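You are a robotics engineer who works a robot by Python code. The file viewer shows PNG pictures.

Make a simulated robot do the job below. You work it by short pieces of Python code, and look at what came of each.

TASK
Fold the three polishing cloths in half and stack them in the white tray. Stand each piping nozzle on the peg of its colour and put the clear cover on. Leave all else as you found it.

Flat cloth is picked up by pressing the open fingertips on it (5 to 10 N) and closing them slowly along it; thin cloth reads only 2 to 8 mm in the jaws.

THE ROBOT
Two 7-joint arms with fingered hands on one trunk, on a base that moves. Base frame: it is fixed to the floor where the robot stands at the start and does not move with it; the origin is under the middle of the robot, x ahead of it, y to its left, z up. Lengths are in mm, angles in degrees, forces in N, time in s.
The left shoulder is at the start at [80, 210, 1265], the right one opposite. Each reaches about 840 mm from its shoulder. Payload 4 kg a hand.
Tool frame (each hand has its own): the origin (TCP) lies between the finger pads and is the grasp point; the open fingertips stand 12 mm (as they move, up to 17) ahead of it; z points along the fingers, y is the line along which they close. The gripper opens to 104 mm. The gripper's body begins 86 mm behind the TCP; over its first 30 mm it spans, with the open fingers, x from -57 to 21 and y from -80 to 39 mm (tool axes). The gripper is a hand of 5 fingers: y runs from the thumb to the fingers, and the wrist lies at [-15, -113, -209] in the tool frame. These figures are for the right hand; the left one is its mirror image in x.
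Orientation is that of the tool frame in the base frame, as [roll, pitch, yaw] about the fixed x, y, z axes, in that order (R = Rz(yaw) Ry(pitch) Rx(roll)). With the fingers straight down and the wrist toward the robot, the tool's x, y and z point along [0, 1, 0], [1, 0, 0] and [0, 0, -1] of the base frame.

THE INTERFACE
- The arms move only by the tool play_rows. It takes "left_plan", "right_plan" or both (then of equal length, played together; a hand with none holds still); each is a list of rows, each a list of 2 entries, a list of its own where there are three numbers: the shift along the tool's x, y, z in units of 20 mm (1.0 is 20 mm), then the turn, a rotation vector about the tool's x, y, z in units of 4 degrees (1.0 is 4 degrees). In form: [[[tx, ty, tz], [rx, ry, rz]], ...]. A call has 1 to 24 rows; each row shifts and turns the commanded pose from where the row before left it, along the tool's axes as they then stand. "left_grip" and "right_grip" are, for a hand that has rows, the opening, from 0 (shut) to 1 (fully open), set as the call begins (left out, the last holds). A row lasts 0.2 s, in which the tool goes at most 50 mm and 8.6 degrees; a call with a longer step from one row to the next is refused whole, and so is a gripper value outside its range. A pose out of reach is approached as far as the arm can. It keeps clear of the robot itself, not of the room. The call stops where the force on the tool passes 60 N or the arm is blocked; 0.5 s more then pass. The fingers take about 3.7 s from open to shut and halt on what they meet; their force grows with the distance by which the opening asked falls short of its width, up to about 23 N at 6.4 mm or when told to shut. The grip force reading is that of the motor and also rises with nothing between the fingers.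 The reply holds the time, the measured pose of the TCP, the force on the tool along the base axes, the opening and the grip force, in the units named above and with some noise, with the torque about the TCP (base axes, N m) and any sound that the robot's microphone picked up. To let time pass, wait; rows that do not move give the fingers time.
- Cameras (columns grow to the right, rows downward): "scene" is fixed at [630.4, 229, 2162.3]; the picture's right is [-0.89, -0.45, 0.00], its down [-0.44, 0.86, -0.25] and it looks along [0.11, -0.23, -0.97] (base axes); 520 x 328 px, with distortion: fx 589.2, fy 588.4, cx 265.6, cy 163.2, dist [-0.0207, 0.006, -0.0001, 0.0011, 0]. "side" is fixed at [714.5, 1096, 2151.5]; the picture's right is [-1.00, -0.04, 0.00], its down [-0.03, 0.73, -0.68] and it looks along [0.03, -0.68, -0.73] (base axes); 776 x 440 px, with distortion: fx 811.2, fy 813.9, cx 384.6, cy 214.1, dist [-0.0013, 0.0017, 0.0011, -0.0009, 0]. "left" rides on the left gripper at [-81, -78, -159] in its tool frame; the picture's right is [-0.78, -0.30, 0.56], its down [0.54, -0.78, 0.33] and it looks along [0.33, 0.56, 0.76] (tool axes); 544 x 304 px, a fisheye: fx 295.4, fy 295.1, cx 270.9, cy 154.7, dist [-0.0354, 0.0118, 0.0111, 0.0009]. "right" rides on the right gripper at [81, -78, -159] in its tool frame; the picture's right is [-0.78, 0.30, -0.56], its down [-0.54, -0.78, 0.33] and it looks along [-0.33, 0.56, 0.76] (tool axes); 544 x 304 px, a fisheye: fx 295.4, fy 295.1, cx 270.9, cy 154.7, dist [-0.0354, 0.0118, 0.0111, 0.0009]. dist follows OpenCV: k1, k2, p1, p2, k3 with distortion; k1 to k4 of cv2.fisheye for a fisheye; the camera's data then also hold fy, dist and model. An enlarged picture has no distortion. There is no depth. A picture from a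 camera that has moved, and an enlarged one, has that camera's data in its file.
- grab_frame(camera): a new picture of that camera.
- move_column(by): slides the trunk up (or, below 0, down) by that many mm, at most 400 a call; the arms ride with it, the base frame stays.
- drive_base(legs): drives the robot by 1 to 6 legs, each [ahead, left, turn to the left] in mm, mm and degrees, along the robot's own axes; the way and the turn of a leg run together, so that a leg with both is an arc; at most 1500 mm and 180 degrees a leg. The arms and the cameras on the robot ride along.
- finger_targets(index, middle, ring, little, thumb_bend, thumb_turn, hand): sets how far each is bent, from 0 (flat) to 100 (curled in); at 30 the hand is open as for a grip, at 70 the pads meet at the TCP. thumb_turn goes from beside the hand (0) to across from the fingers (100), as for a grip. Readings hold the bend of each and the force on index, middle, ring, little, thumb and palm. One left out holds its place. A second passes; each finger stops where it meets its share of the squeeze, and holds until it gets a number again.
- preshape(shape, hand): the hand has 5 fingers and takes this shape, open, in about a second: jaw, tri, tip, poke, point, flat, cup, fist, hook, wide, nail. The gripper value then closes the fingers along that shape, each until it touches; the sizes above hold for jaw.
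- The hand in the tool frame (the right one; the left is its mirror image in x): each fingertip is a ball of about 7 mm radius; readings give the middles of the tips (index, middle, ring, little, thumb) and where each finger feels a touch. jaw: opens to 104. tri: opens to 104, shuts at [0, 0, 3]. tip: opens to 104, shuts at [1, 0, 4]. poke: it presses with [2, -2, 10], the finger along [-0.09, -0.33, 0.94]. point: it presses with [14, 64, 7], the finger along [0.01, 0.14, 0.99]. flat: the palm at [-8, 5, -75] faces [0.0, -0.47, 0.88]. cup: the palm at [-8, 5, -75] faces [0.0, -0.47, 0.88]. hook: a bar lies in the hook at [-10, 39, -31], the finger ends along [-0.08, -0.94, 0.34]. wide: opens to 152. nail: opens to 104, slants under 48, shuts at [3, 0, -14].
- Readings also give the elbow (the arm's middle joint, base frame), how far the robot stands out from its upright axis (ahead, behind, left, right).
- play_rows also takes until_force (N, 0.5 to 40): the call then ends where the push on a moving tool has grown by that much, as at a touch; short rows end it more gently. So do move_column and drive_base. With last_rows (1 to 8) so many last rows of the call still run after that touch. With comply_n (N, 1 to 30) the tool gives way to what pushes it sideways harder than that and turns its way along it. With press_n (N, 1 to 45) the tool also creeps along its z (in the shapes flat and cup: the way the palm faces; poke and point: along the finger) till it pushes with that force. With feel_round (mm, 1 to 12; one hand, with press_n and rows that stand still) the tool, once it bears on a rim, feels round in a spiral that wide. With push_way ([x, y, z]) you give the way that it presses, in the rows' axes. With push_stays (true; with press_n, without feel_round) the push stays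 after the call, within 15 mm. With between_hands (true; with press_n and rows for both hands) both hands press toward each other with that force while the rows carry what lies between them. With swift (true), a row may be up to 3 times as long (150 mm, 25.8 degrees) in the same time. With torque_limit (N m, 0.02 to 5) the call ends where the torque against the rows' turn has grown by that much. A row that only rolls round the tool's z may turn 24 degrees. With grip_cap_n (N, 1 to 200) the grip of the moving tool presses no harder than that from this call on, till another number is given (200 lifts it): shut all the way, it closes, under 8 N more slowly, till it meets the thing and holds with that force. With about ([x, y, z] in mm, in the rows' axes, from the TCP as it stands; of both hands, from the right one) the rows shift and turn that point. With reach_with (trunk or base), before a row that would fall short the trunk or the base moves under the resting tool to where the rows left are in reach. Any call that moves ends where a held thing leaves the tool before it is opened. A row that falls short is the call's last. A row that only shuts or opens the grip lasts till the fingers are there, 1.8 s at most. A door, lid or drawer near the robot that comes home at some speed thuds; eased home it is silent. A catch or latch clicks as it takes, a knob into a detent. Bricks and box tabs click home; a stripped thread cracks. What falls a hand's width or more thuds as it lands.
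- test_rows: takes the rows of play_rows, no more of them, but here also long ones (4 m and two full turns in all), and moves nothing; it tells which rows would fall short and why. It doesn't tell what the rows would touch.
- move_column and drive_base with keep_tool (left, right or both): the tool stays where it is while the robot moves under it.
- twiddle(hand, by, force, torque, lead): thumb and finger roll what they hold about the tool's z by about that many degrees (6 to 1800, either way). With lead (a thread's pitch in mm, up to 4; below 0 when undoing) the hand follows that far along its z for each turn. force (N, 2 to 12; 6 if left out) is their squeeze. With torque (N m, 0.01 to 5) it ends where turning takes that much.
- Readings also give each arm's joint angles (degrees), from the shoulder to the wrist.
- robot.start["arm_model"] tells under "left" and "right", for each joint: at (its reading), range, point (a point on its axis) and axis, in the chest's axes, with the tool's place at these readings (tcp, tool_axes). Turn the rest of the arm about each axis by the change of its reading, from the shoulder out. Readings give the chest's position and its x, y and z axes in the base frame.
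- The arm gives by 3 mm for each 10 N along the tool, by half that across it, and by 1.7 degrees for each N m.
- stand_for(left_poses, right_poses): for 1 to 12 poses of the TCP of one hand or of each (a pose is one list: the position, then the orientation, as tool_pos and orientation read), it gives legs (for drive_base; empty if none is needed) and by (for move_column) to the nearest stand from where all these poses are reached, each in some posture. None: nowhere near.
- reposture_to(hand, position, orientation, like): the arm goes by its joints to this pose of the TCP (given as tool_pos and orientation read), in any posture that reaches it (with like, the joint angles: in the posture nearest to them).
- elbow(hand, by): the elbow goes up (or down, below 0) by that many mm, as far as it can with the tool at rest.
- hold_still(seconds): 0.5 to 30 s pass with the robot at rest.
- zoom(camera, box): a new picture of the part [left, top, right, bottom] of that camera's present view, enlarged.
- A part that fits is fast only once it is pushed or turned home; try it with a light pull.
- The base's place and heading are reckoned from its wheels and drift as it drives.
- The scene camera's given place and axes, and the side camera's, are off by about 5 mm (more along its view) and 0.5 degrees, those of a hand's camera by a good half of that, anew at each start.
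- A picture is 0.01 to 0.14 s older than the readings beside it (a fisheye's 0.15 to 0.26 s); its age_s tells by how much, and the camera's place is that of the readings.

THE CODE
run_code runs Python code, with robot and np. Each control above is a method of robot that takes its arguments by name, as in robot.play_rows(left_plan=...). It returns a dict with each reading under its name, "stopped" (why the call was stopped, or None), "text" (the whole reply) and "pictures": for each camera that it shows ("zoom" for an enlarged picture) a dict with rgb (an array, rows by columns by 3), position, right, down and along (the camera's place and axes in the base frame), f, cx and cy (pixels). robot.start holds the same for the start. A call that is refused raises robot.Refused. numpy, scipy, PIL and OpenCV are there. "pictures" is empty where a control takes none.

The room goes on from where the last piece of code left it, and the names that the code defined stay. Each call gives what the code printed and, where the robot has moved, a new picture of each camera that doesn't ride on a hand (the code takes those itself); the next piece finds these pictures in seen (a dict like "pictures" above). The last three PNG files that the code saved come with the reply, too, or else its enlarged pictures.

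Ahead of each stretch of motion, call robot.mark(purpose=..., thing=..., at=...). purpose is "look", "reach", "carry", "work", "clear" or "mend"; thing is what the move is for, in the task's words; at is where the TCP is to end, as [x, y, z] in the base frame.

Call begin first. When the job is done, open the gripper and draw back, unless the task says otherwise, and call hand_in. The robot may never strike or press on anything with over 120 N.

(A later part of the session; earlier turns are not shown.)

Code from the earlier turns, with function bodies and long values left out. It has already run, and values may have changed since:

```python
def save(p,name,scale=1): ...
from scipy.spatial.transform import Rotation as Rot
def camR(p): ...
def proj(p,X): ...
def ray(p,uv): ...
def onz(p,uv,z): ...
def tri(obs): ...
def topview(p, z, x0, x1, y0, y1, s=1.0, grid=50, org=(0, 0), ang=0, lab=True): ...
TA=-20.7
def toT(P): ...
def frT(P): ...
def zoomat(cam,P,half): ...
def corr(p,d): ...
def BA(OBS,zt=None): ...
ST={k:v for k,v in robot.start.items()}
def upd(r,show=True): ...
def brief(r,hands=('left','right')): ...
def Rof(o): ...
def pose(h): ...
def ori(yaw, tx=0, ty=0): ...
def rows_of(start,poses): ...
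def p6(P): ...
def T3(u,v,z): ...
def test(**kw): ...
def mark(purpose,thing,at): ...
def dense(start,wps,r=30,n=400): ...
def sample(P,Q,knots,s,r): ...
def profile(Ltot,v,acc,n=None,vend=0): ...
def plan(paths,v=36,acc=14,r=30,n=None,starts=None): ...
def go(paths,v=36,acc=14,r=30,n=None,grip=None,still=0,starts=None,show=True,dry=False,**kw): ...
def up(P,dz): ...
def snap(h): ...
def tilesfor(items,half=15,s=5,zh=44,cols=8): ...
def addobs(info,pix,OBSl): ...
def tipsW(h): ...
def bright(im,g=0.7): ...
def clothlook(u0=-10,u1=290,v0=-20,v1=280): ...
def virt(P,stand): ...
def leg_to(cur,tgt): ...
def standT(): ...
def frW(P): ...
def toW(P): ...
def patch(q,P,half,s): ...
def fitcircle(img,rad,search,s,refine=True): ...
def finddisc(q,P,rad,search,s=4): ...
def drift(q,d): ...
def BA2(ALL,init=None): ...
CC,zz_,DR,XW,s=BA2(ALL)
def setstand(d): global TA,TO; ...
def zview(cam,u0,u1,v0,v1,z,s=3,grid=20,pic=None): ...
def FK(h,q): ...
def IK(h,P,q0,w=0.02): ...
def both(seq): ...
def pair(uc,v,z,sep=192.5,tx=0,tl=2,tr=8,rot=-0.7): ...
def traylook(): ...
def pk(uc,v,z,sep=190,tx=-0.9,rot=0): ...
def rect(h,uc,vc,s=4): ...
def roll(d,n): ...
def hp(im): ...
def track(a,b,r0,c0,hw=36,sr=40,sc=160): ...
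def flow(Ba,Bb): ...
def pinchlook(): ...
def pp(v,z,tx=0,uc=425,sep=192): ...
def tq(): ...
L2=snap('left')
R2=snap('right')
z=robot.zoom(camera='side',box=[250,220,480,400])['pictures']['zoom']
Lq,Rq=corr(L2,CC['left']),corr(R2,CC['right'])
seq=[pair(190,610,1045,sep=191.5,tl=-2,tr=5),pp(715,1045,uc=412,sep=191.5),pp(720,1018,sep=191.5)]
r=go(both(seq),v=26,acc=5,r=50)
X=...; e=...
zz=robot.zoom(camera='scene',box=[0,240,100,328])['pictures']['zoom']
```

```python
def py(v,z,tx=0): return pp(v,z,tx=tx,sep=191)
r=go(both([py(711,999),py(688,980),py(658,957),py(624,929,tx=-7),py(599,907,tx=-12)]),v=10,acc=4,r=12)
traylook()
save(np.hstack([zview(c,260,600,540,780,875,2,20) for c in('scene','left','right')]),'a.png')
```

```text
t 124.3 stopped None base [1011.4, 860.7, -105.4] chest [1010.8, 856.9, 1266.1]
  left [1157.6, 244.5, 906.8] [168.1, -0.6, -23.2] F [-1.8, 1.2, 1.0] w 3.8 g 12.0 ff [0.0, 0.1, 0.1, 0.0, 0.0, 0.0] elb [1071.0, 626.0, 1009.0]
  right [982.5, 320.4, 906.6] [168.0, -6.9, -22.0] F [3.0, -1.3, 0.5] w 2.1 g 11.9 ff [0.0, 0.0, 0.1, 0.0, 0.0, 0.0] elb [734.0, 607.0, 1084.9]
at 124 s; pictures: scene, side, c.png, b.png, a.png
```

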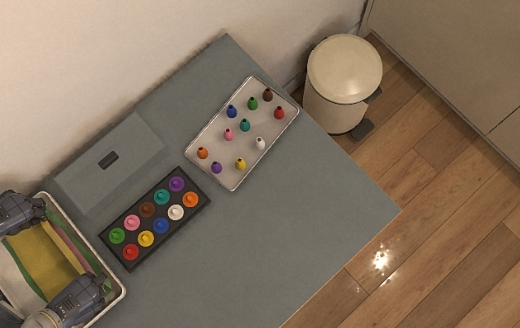

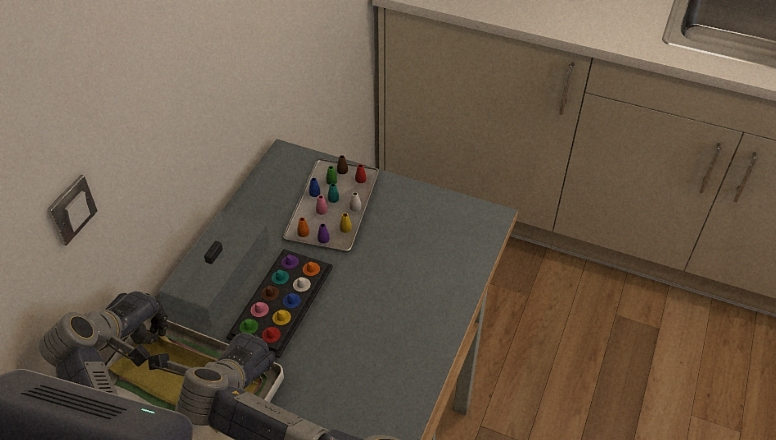

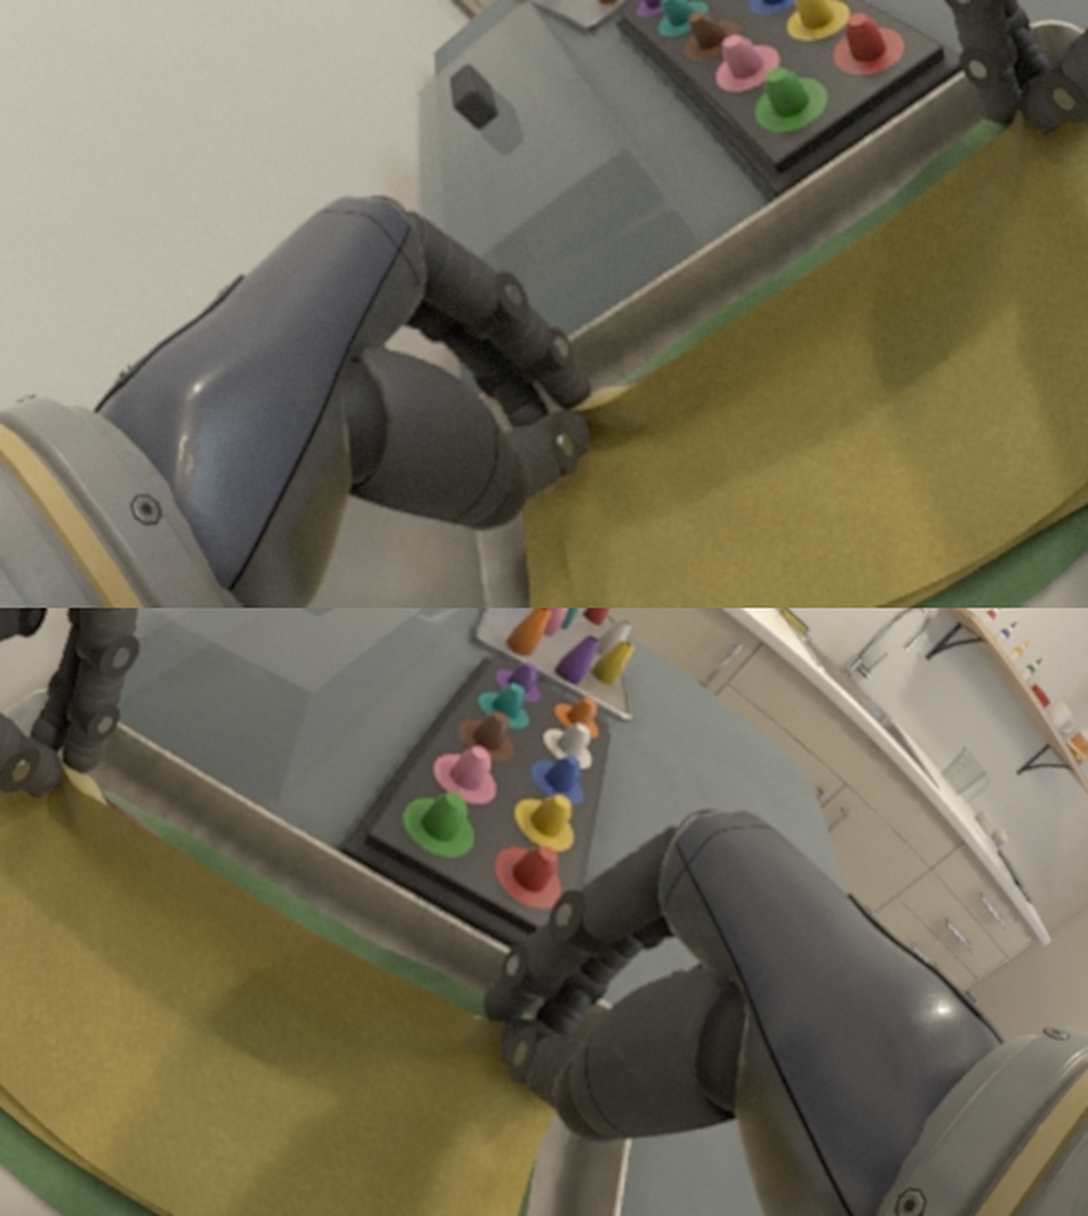

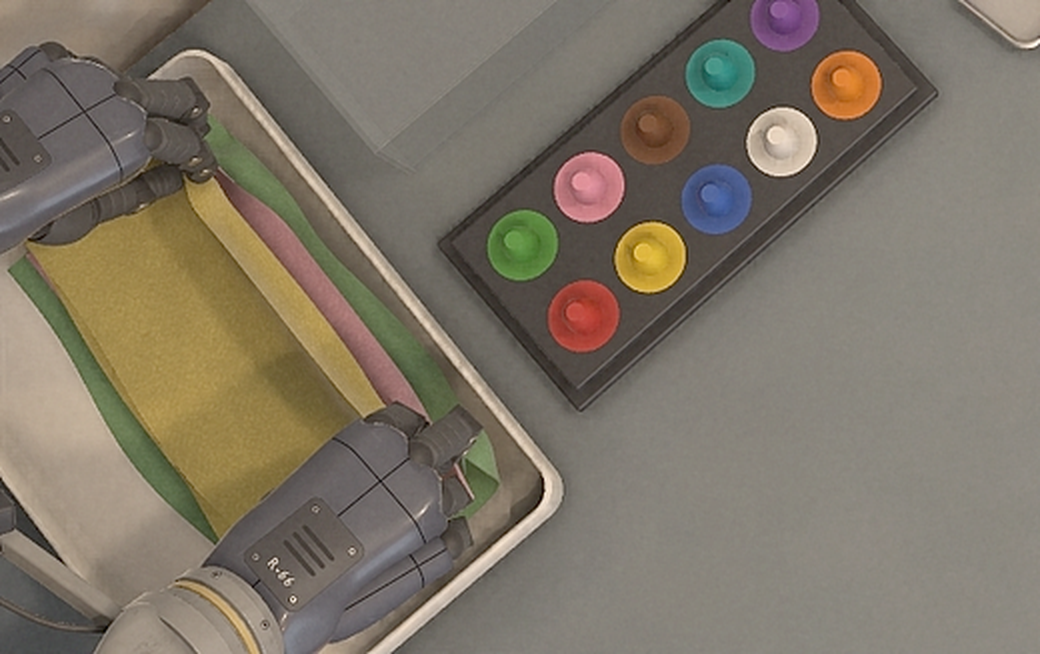

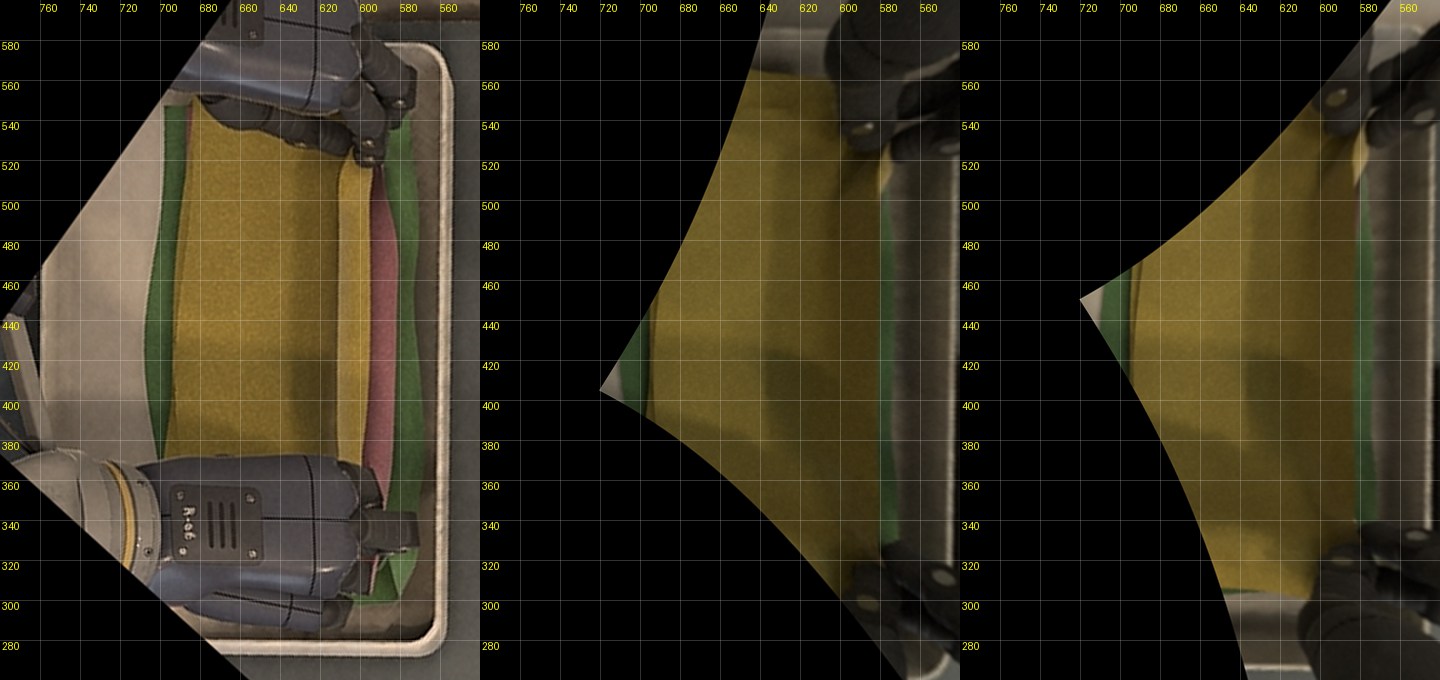

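```python
mark('clear','yellow polishing cloth',T3(329,592,908))
r=go(both([py(592,908,tx=-4)]),v=8,acc=5,n=4,grip=0.22,still=2)
traylook()
save(np.hstack([zview(c,260,600,540,780,878,2,20) for c in('scene','left','right')]),'a.png')
```

```text
t 126.3 stopped None base [1011.4, 860.7, -105.4] chest [1010.8, 856.7, 1266.2]
  left [1154.9, 237.7, 908.6] [175.4, -1.3, -23.7] F [-0.1, -0.4, 0.6] w 22.9 g 0.1 ff [0.1, 0.0, 0.0, 0.0, 0.0, 0.1] elb [1065.0, 600.0, 1024.0]
  right [979.9, 315.2, 908.4] [176.0, -7.0, -23.0] F [1.5, -0.3, 1.1] w 22.7 g 0.1 ff [0.1, 0.1, 0.0, 0.0, 0.1, 0.0] elb [733.0, 600.0, 1095.0]
at 126 s; pictures: scene, side, c.png, b.png, a.png
```

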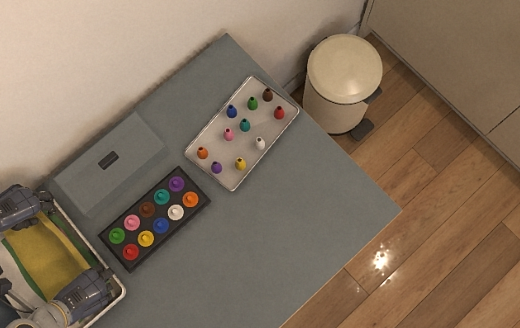

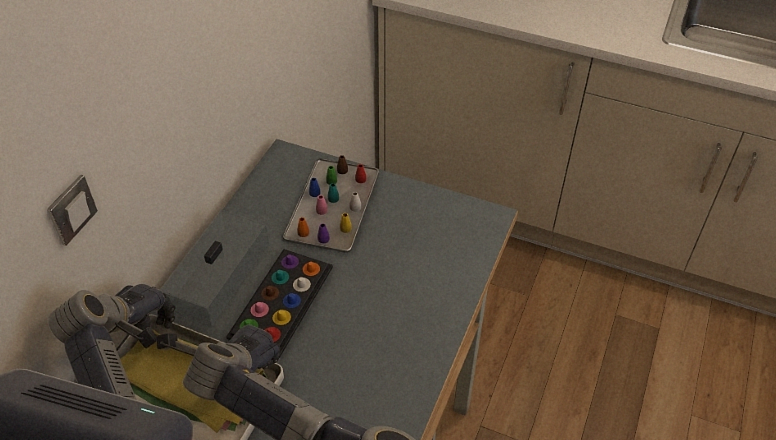

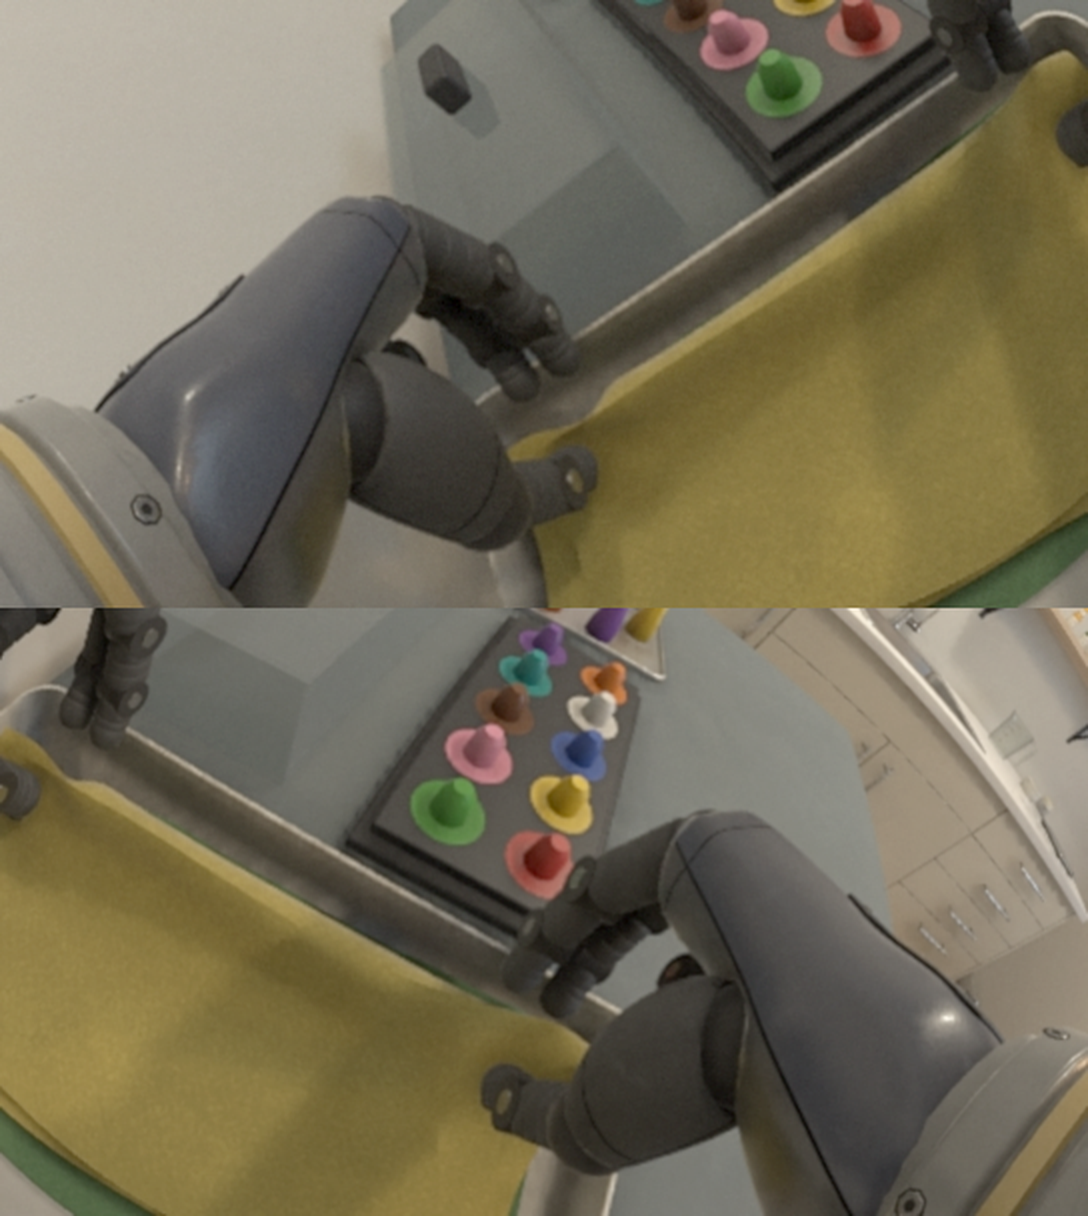

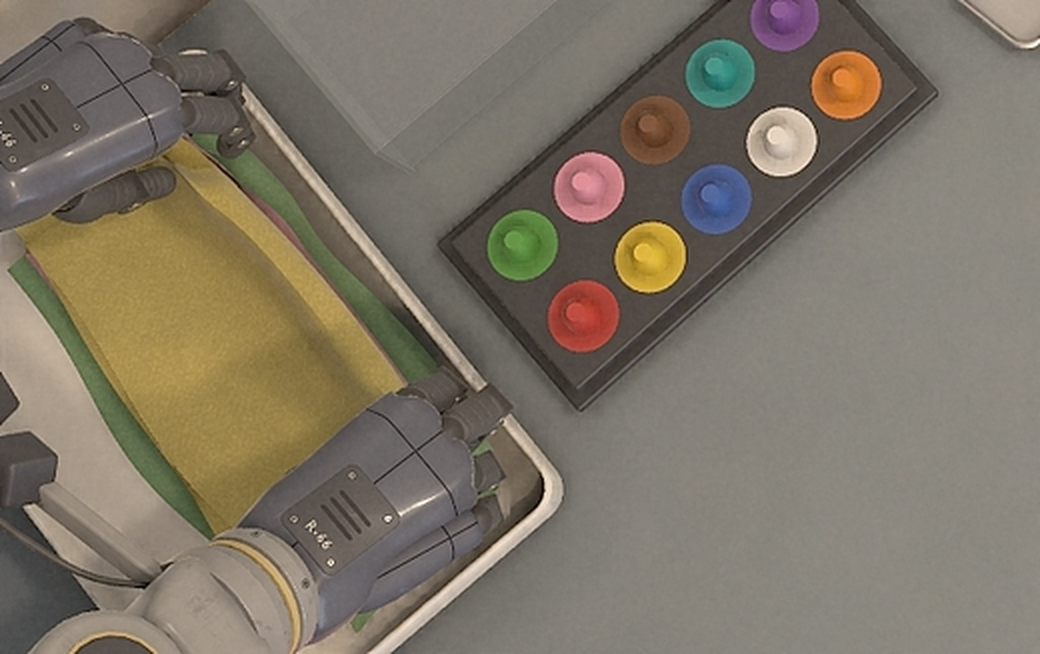

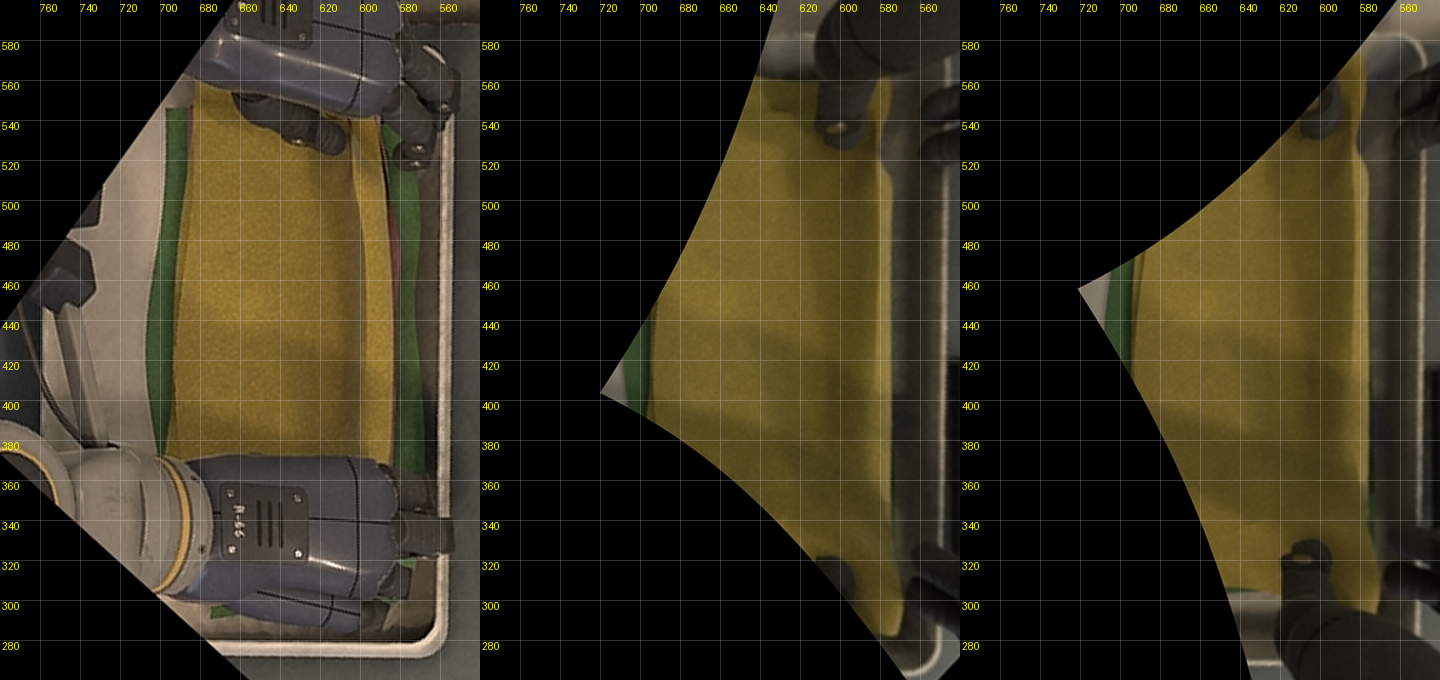

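```python
pinchlook()
zz=robot.zoom(camera='side',box=[100,310,230,410])['pictures']['zoom']; save(bright(zz['rgb'],.6),'a.png',1.5)
```

```text
at 126 s; pictures: b.png, a.png
```

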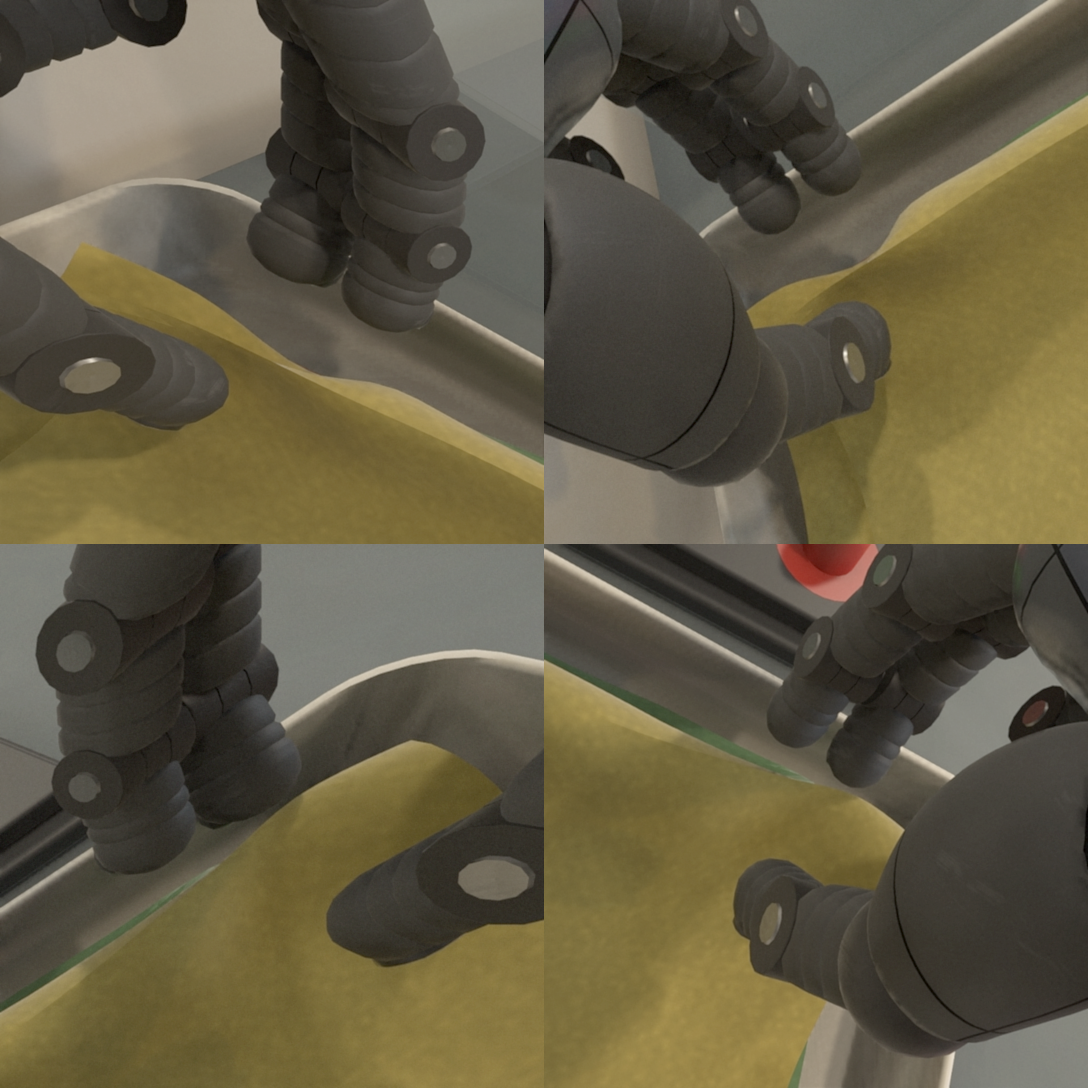

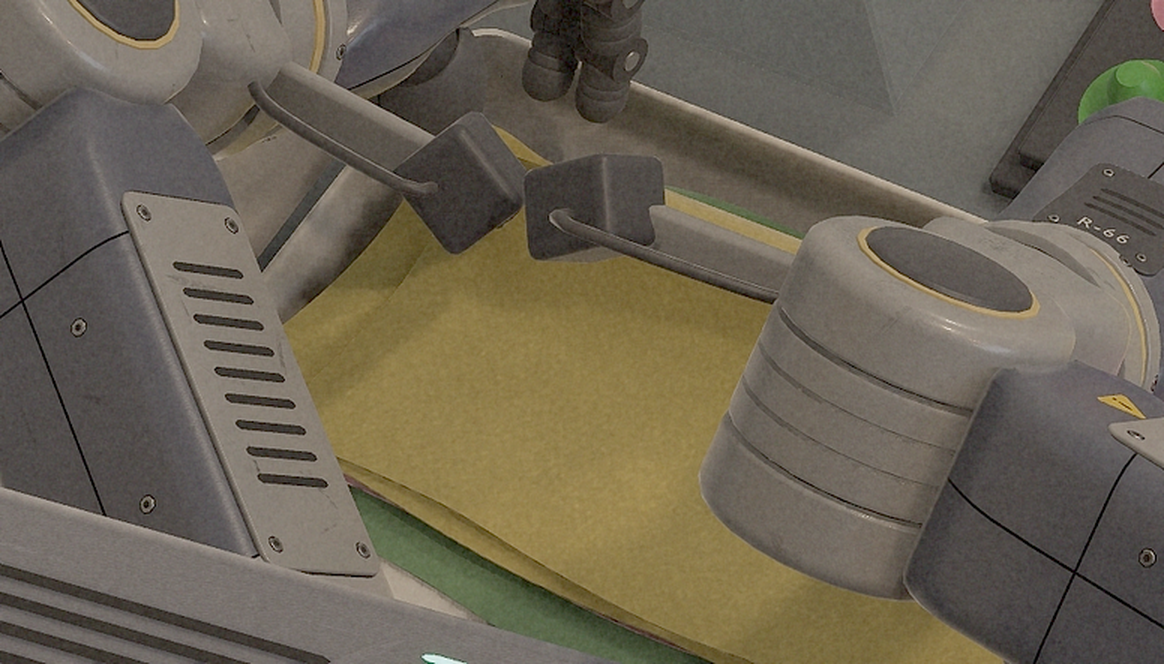

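```python
mark('work','yellow polishing cloth',T3(329,577,901))
r=go(both([py(584,908,tx=8),py(577,901,tx=18)]),v=24,acc=10,r=10)
traylook()
save(np.hstack([zview(c,260,600,540,780,878,2,20) for c in('scene','left','right')]),'a.png')
```

```text
t 128.4 stopped None base [1011.4, 860.8, -105.4] chest [1010.7, 858.2, 1266.7]
  left [1149.3, 224.6, 903.8] [-161.8, -0.9, -23.4] F [-0.8, 1.6, 7.5] w 22.1 g 0.2 ff [3.6, 2.5, 0.1, 0.0, 0.0, 0.1] elb [1066.0, 533.0, 1073.0]
  right [974.8, 300.4, 903.7] [-162.0, -6.9, -25.7] F [0.6, 1.0, 5.1] w 23.3 g 0.1 ff [0.9, 4.2, 0.1, 0.0, 0.0, 0.0] elb [752.0, 582.0, 1118.0]
at 128 s; pictures: scene, side, c.png, b.png, a.png
```

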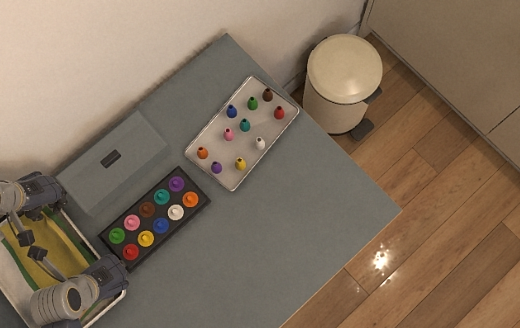

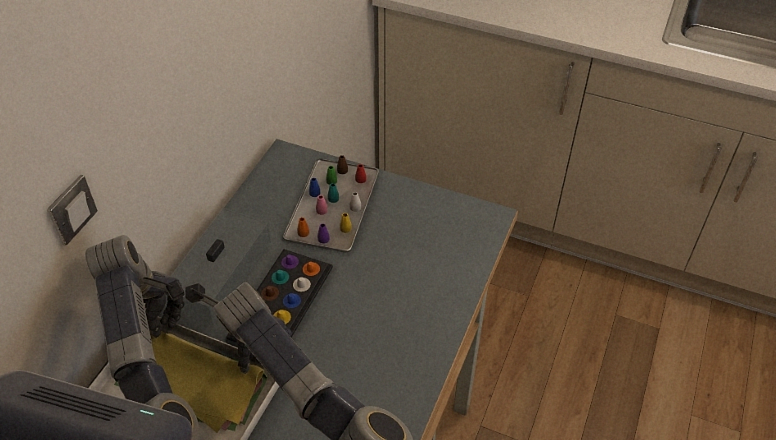

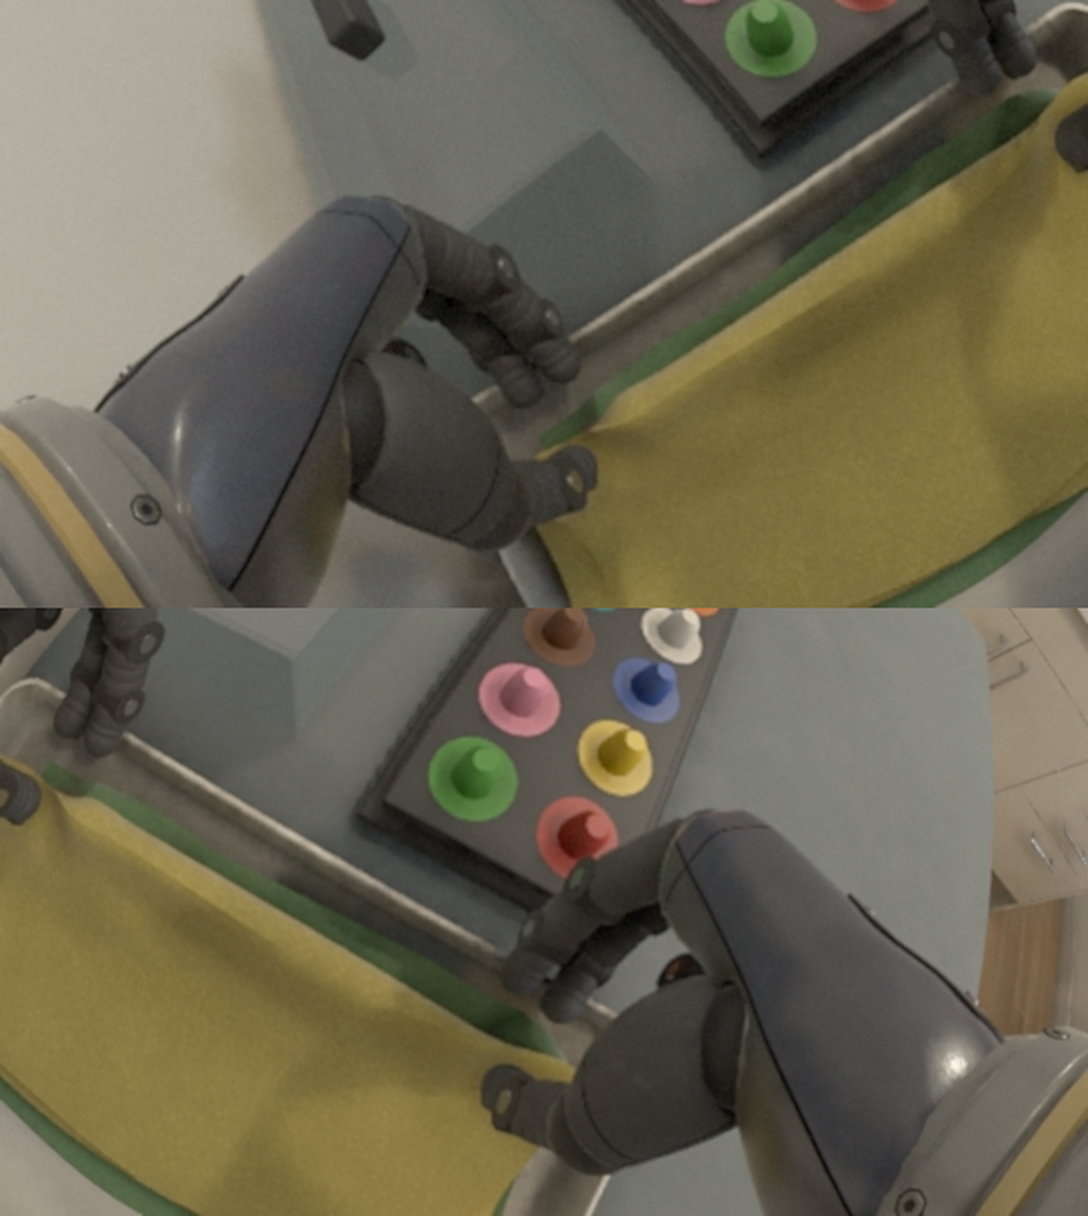

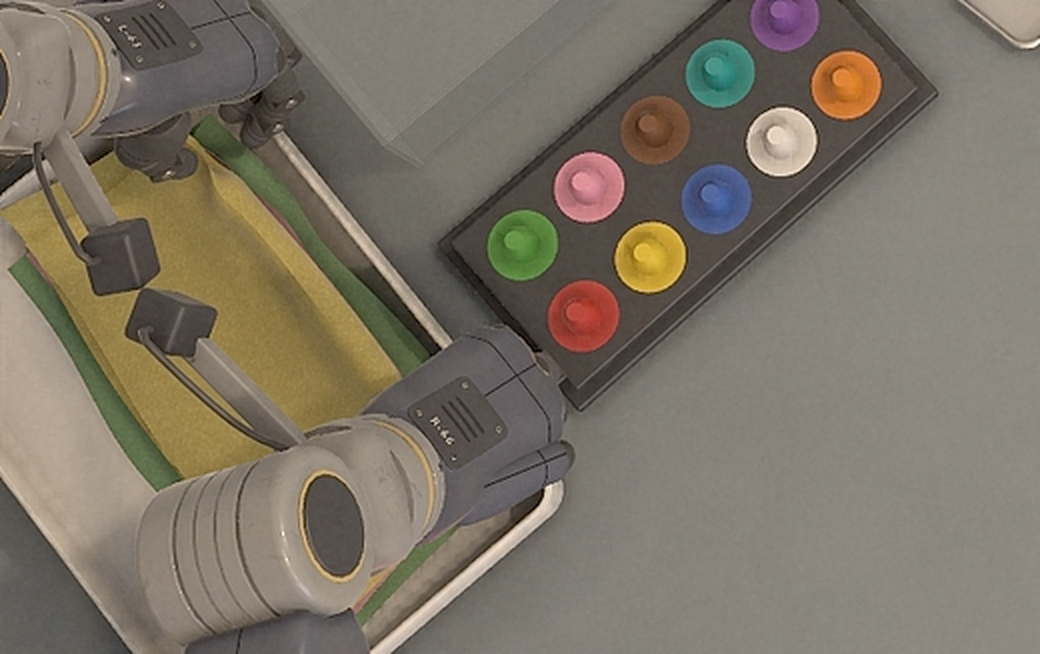

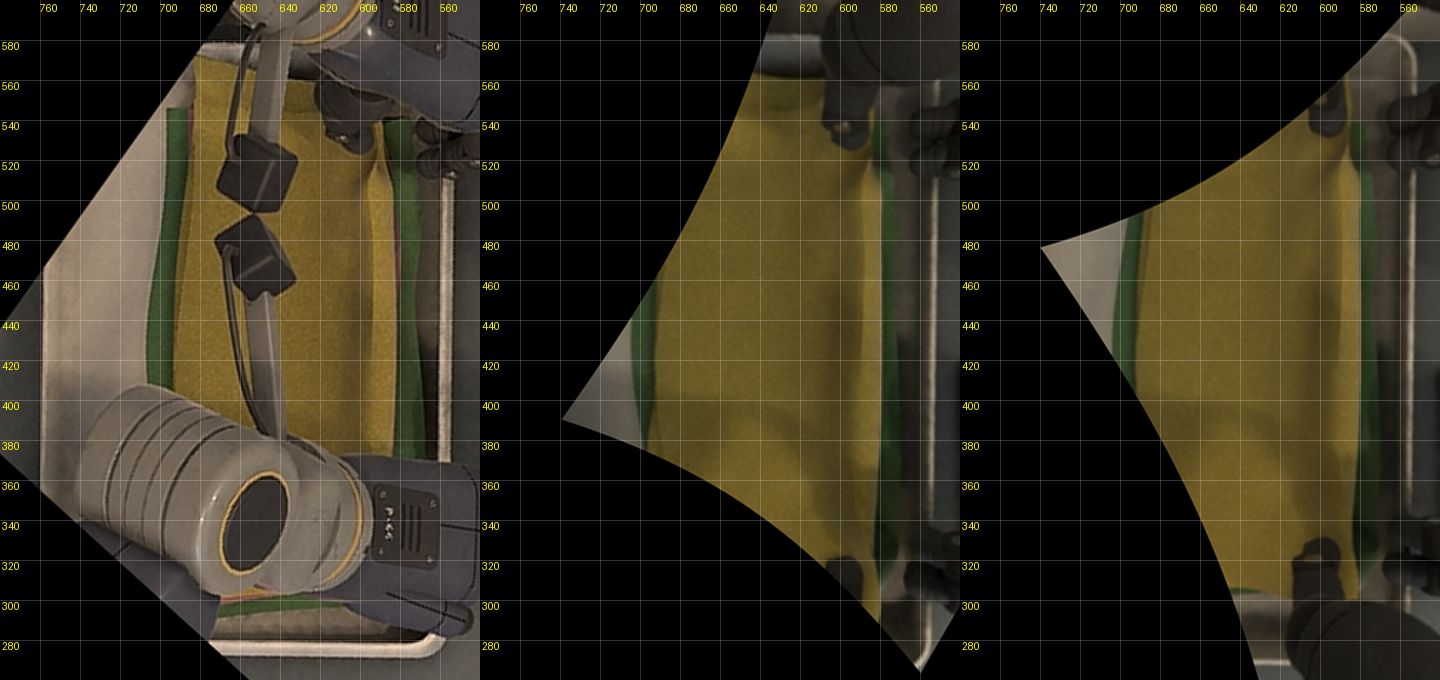

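```python
mark('mend','yellow polishing cloth',T3(329,579,900))
r=go(both([py(581,909,tx=2),py(579,902,tx=-16)]),v=26,acc=10,r=10)
traylook()
save(np.hstack([zview(c,260,600,540,780,878,2,20) for c in('scene','left','right')]),'a.png')
```

```text
t 131.0 stopped None base [1011.4, 860.8, -105.4] chest [1010.8, 857.0, 1266.8]
  left [1150.2, 225.6, 898.9] [164.3, -0.9, -23.7] F [-1.3, -0.4, 1.7] w 23.9 g 0.0 ff [0.1, 0.0, 0.0, 0.0, 0.0, 0.1] elb [1072.0, 625.0, 1010.0]
  right [974.5, 301.9, 899.5] [164.0, -6.6, -21.7] F [-0.1, -0.8, 0.8] w 23.9 g 0.0 ff [0.1, 0.0, 0.0, 0.0, 0.1, 0.0] elb [736.0, 607.0, 1086.1]
at 131 s; pictures: scene, side, c.png, b.png, a.png
```

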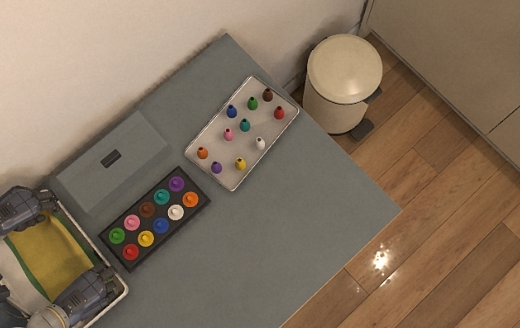

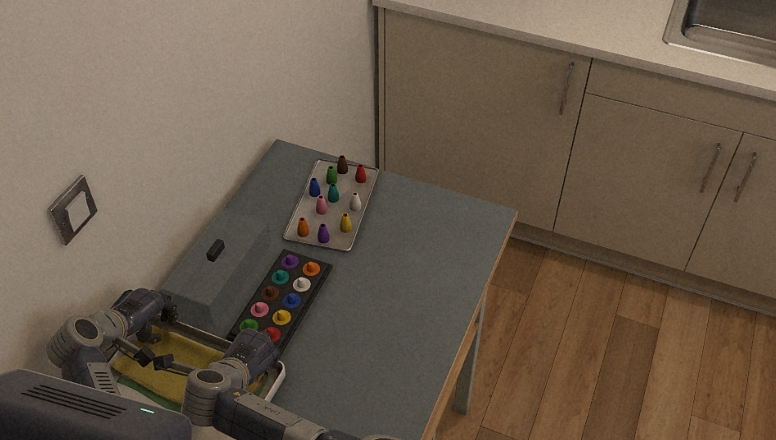

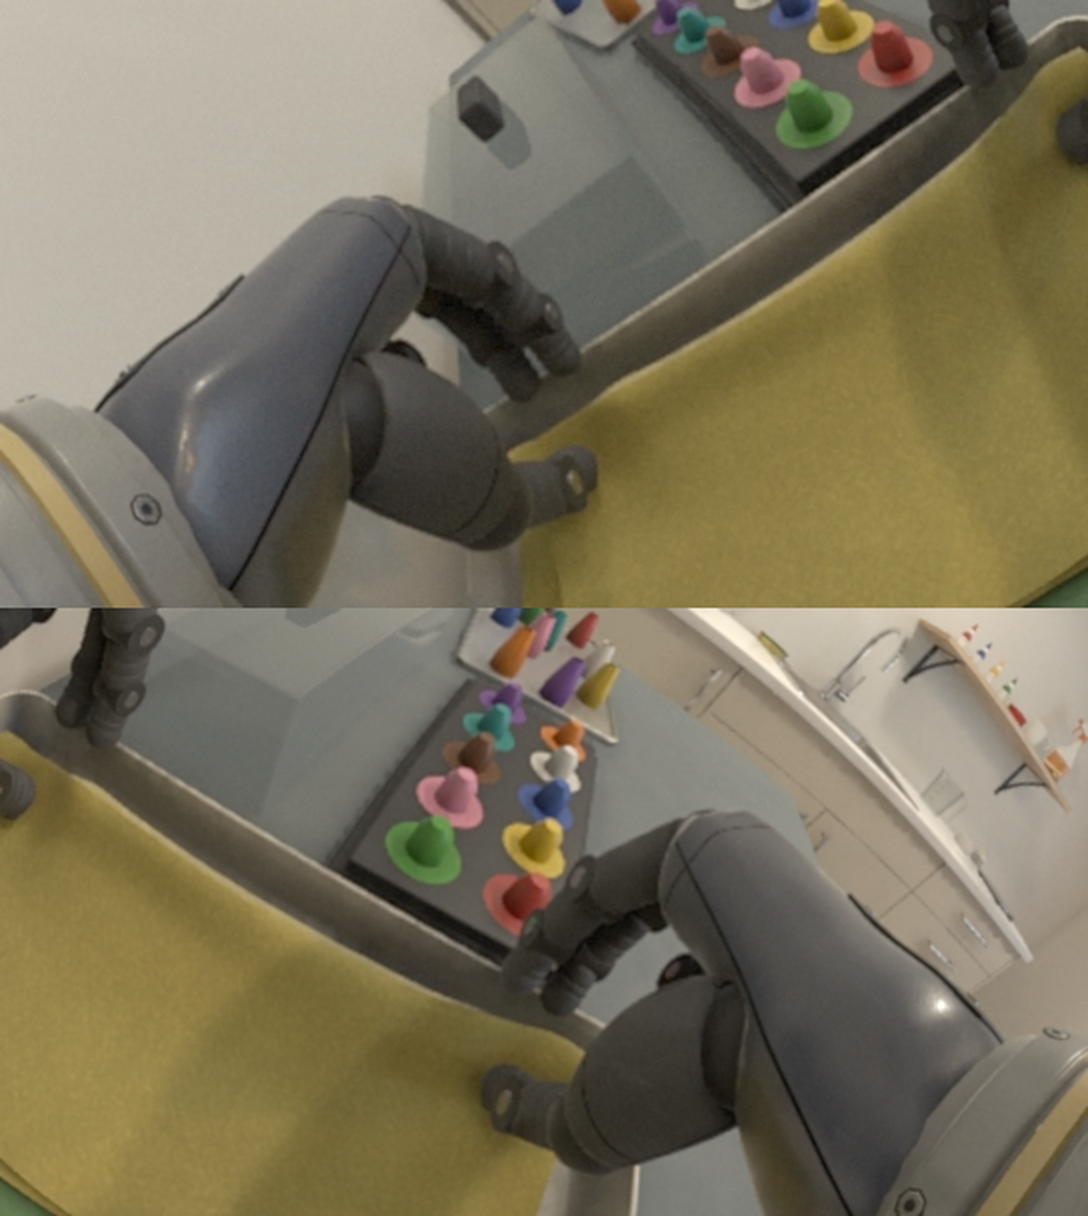

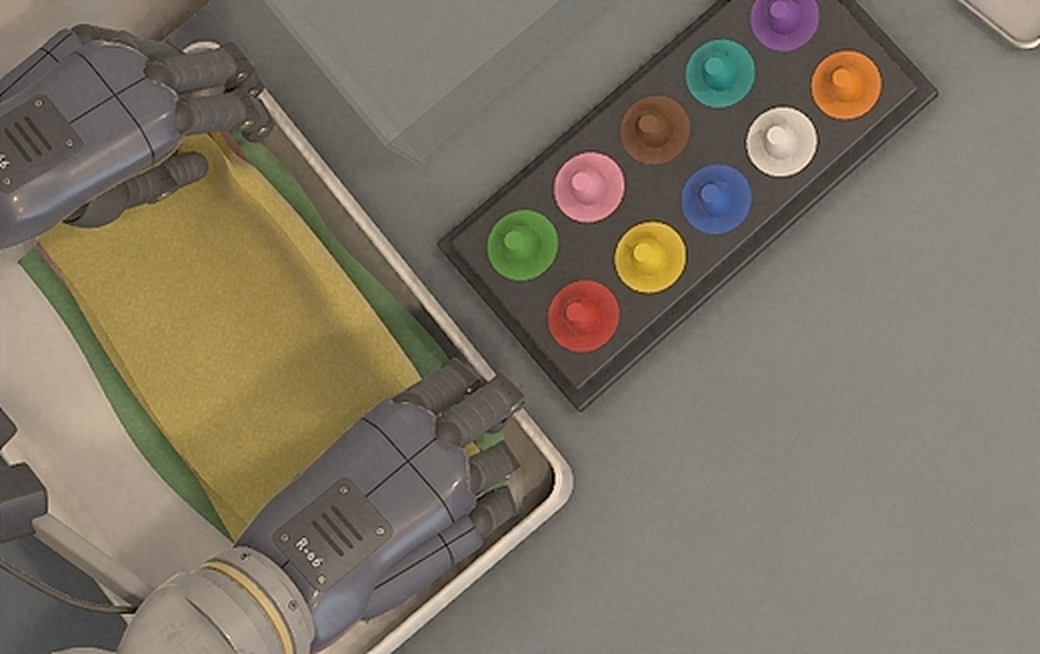

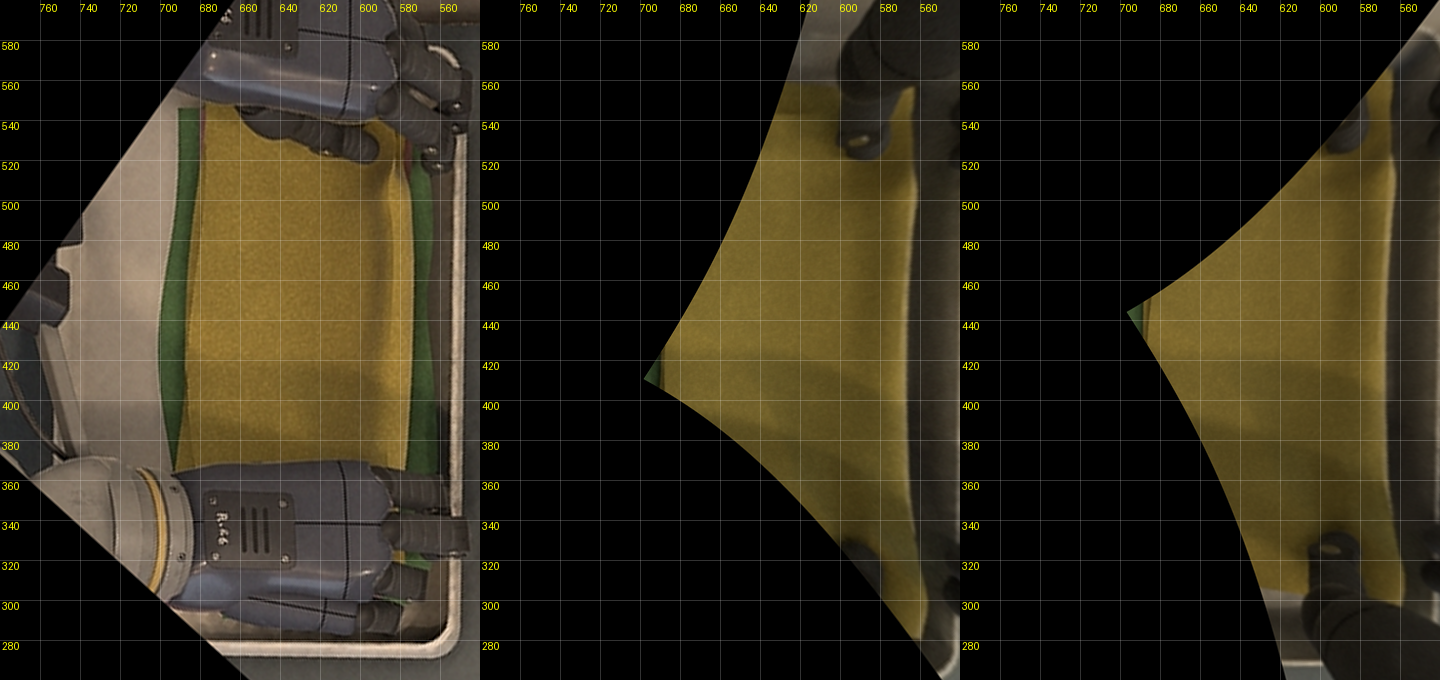

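```python
STAND2=(-290,488,12)
def rel(a,l,z,yaw=0):
    x,y,h=ST['robot x, y, heading']; Rz=Rot.from_euler('z',h,degrees=True)
    return (Rz.apply([a,l,z])+[x,y,0],ori(h+yaw))
Lpark=rel(450,200,1030); Rready=virt((T3(270,215,1000),ori(TA)),STAND2)
print(toT(Lpark[0]),toT(Rready[0]))
mark('clear','yellow polishing cloth',Rready[0])
w=py(600,965,tx=-8)
paths={'left':[w['left'],Lpark],'right':[w['right'],Rready]}
go(paths,dry=True)
r=go(paths,v=40,acc=10,r=40,grip={'left':None,'right':0.33})
print(toT(r['left_elbow']),r['stands out'],r['right_fingertips'])
save(np.hstack([zview(c,260,600,530,780,878,2.5,20) for c in('scene','side')]),'a.png')
```

```text
[[ 402.9   688.73 1030.  ]] [[-170.34  572.48 1000.  ]]
19 rows; every row is in reach
t 135.8 stopped None base [1011.4, 860.7, -105.4] chest [1008.9, 858.3, 1266.1]
  left [1084.7, 373.6, 1030.1] [179.8, 0.1, -15.4] F [-1.9, 0.1, 0.5] w 23.9 g 0.1 ff [0.1, 0.0, 0.1, 0.0, 0.1, 0.0] elb [1023.0, 662.0, 1025.0]
  right [512.6, 489.4, 1000.3] [179.8, 0.0, -27.3] F [-0.3, 0.0, 0.0] w 32.5 g 0.1 ff [0.0, 0.0, 0.1, 0.0, 0.0, 0.0] elb [527.0, 886.0, 1121.0]
[[ 234.15  930.32 1025.  ]] [550.0, 270.0, 300.0, 540.0] [[8.7, 23.8, 4.0], [-8.9, 24.1, 4.1], [-25.2, -6.9, -55.2], [-35.2, -8.2, -62.0], [0.1, -24.9, 3.5]]
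at 136 s; pictures: scene, side, a.png
```

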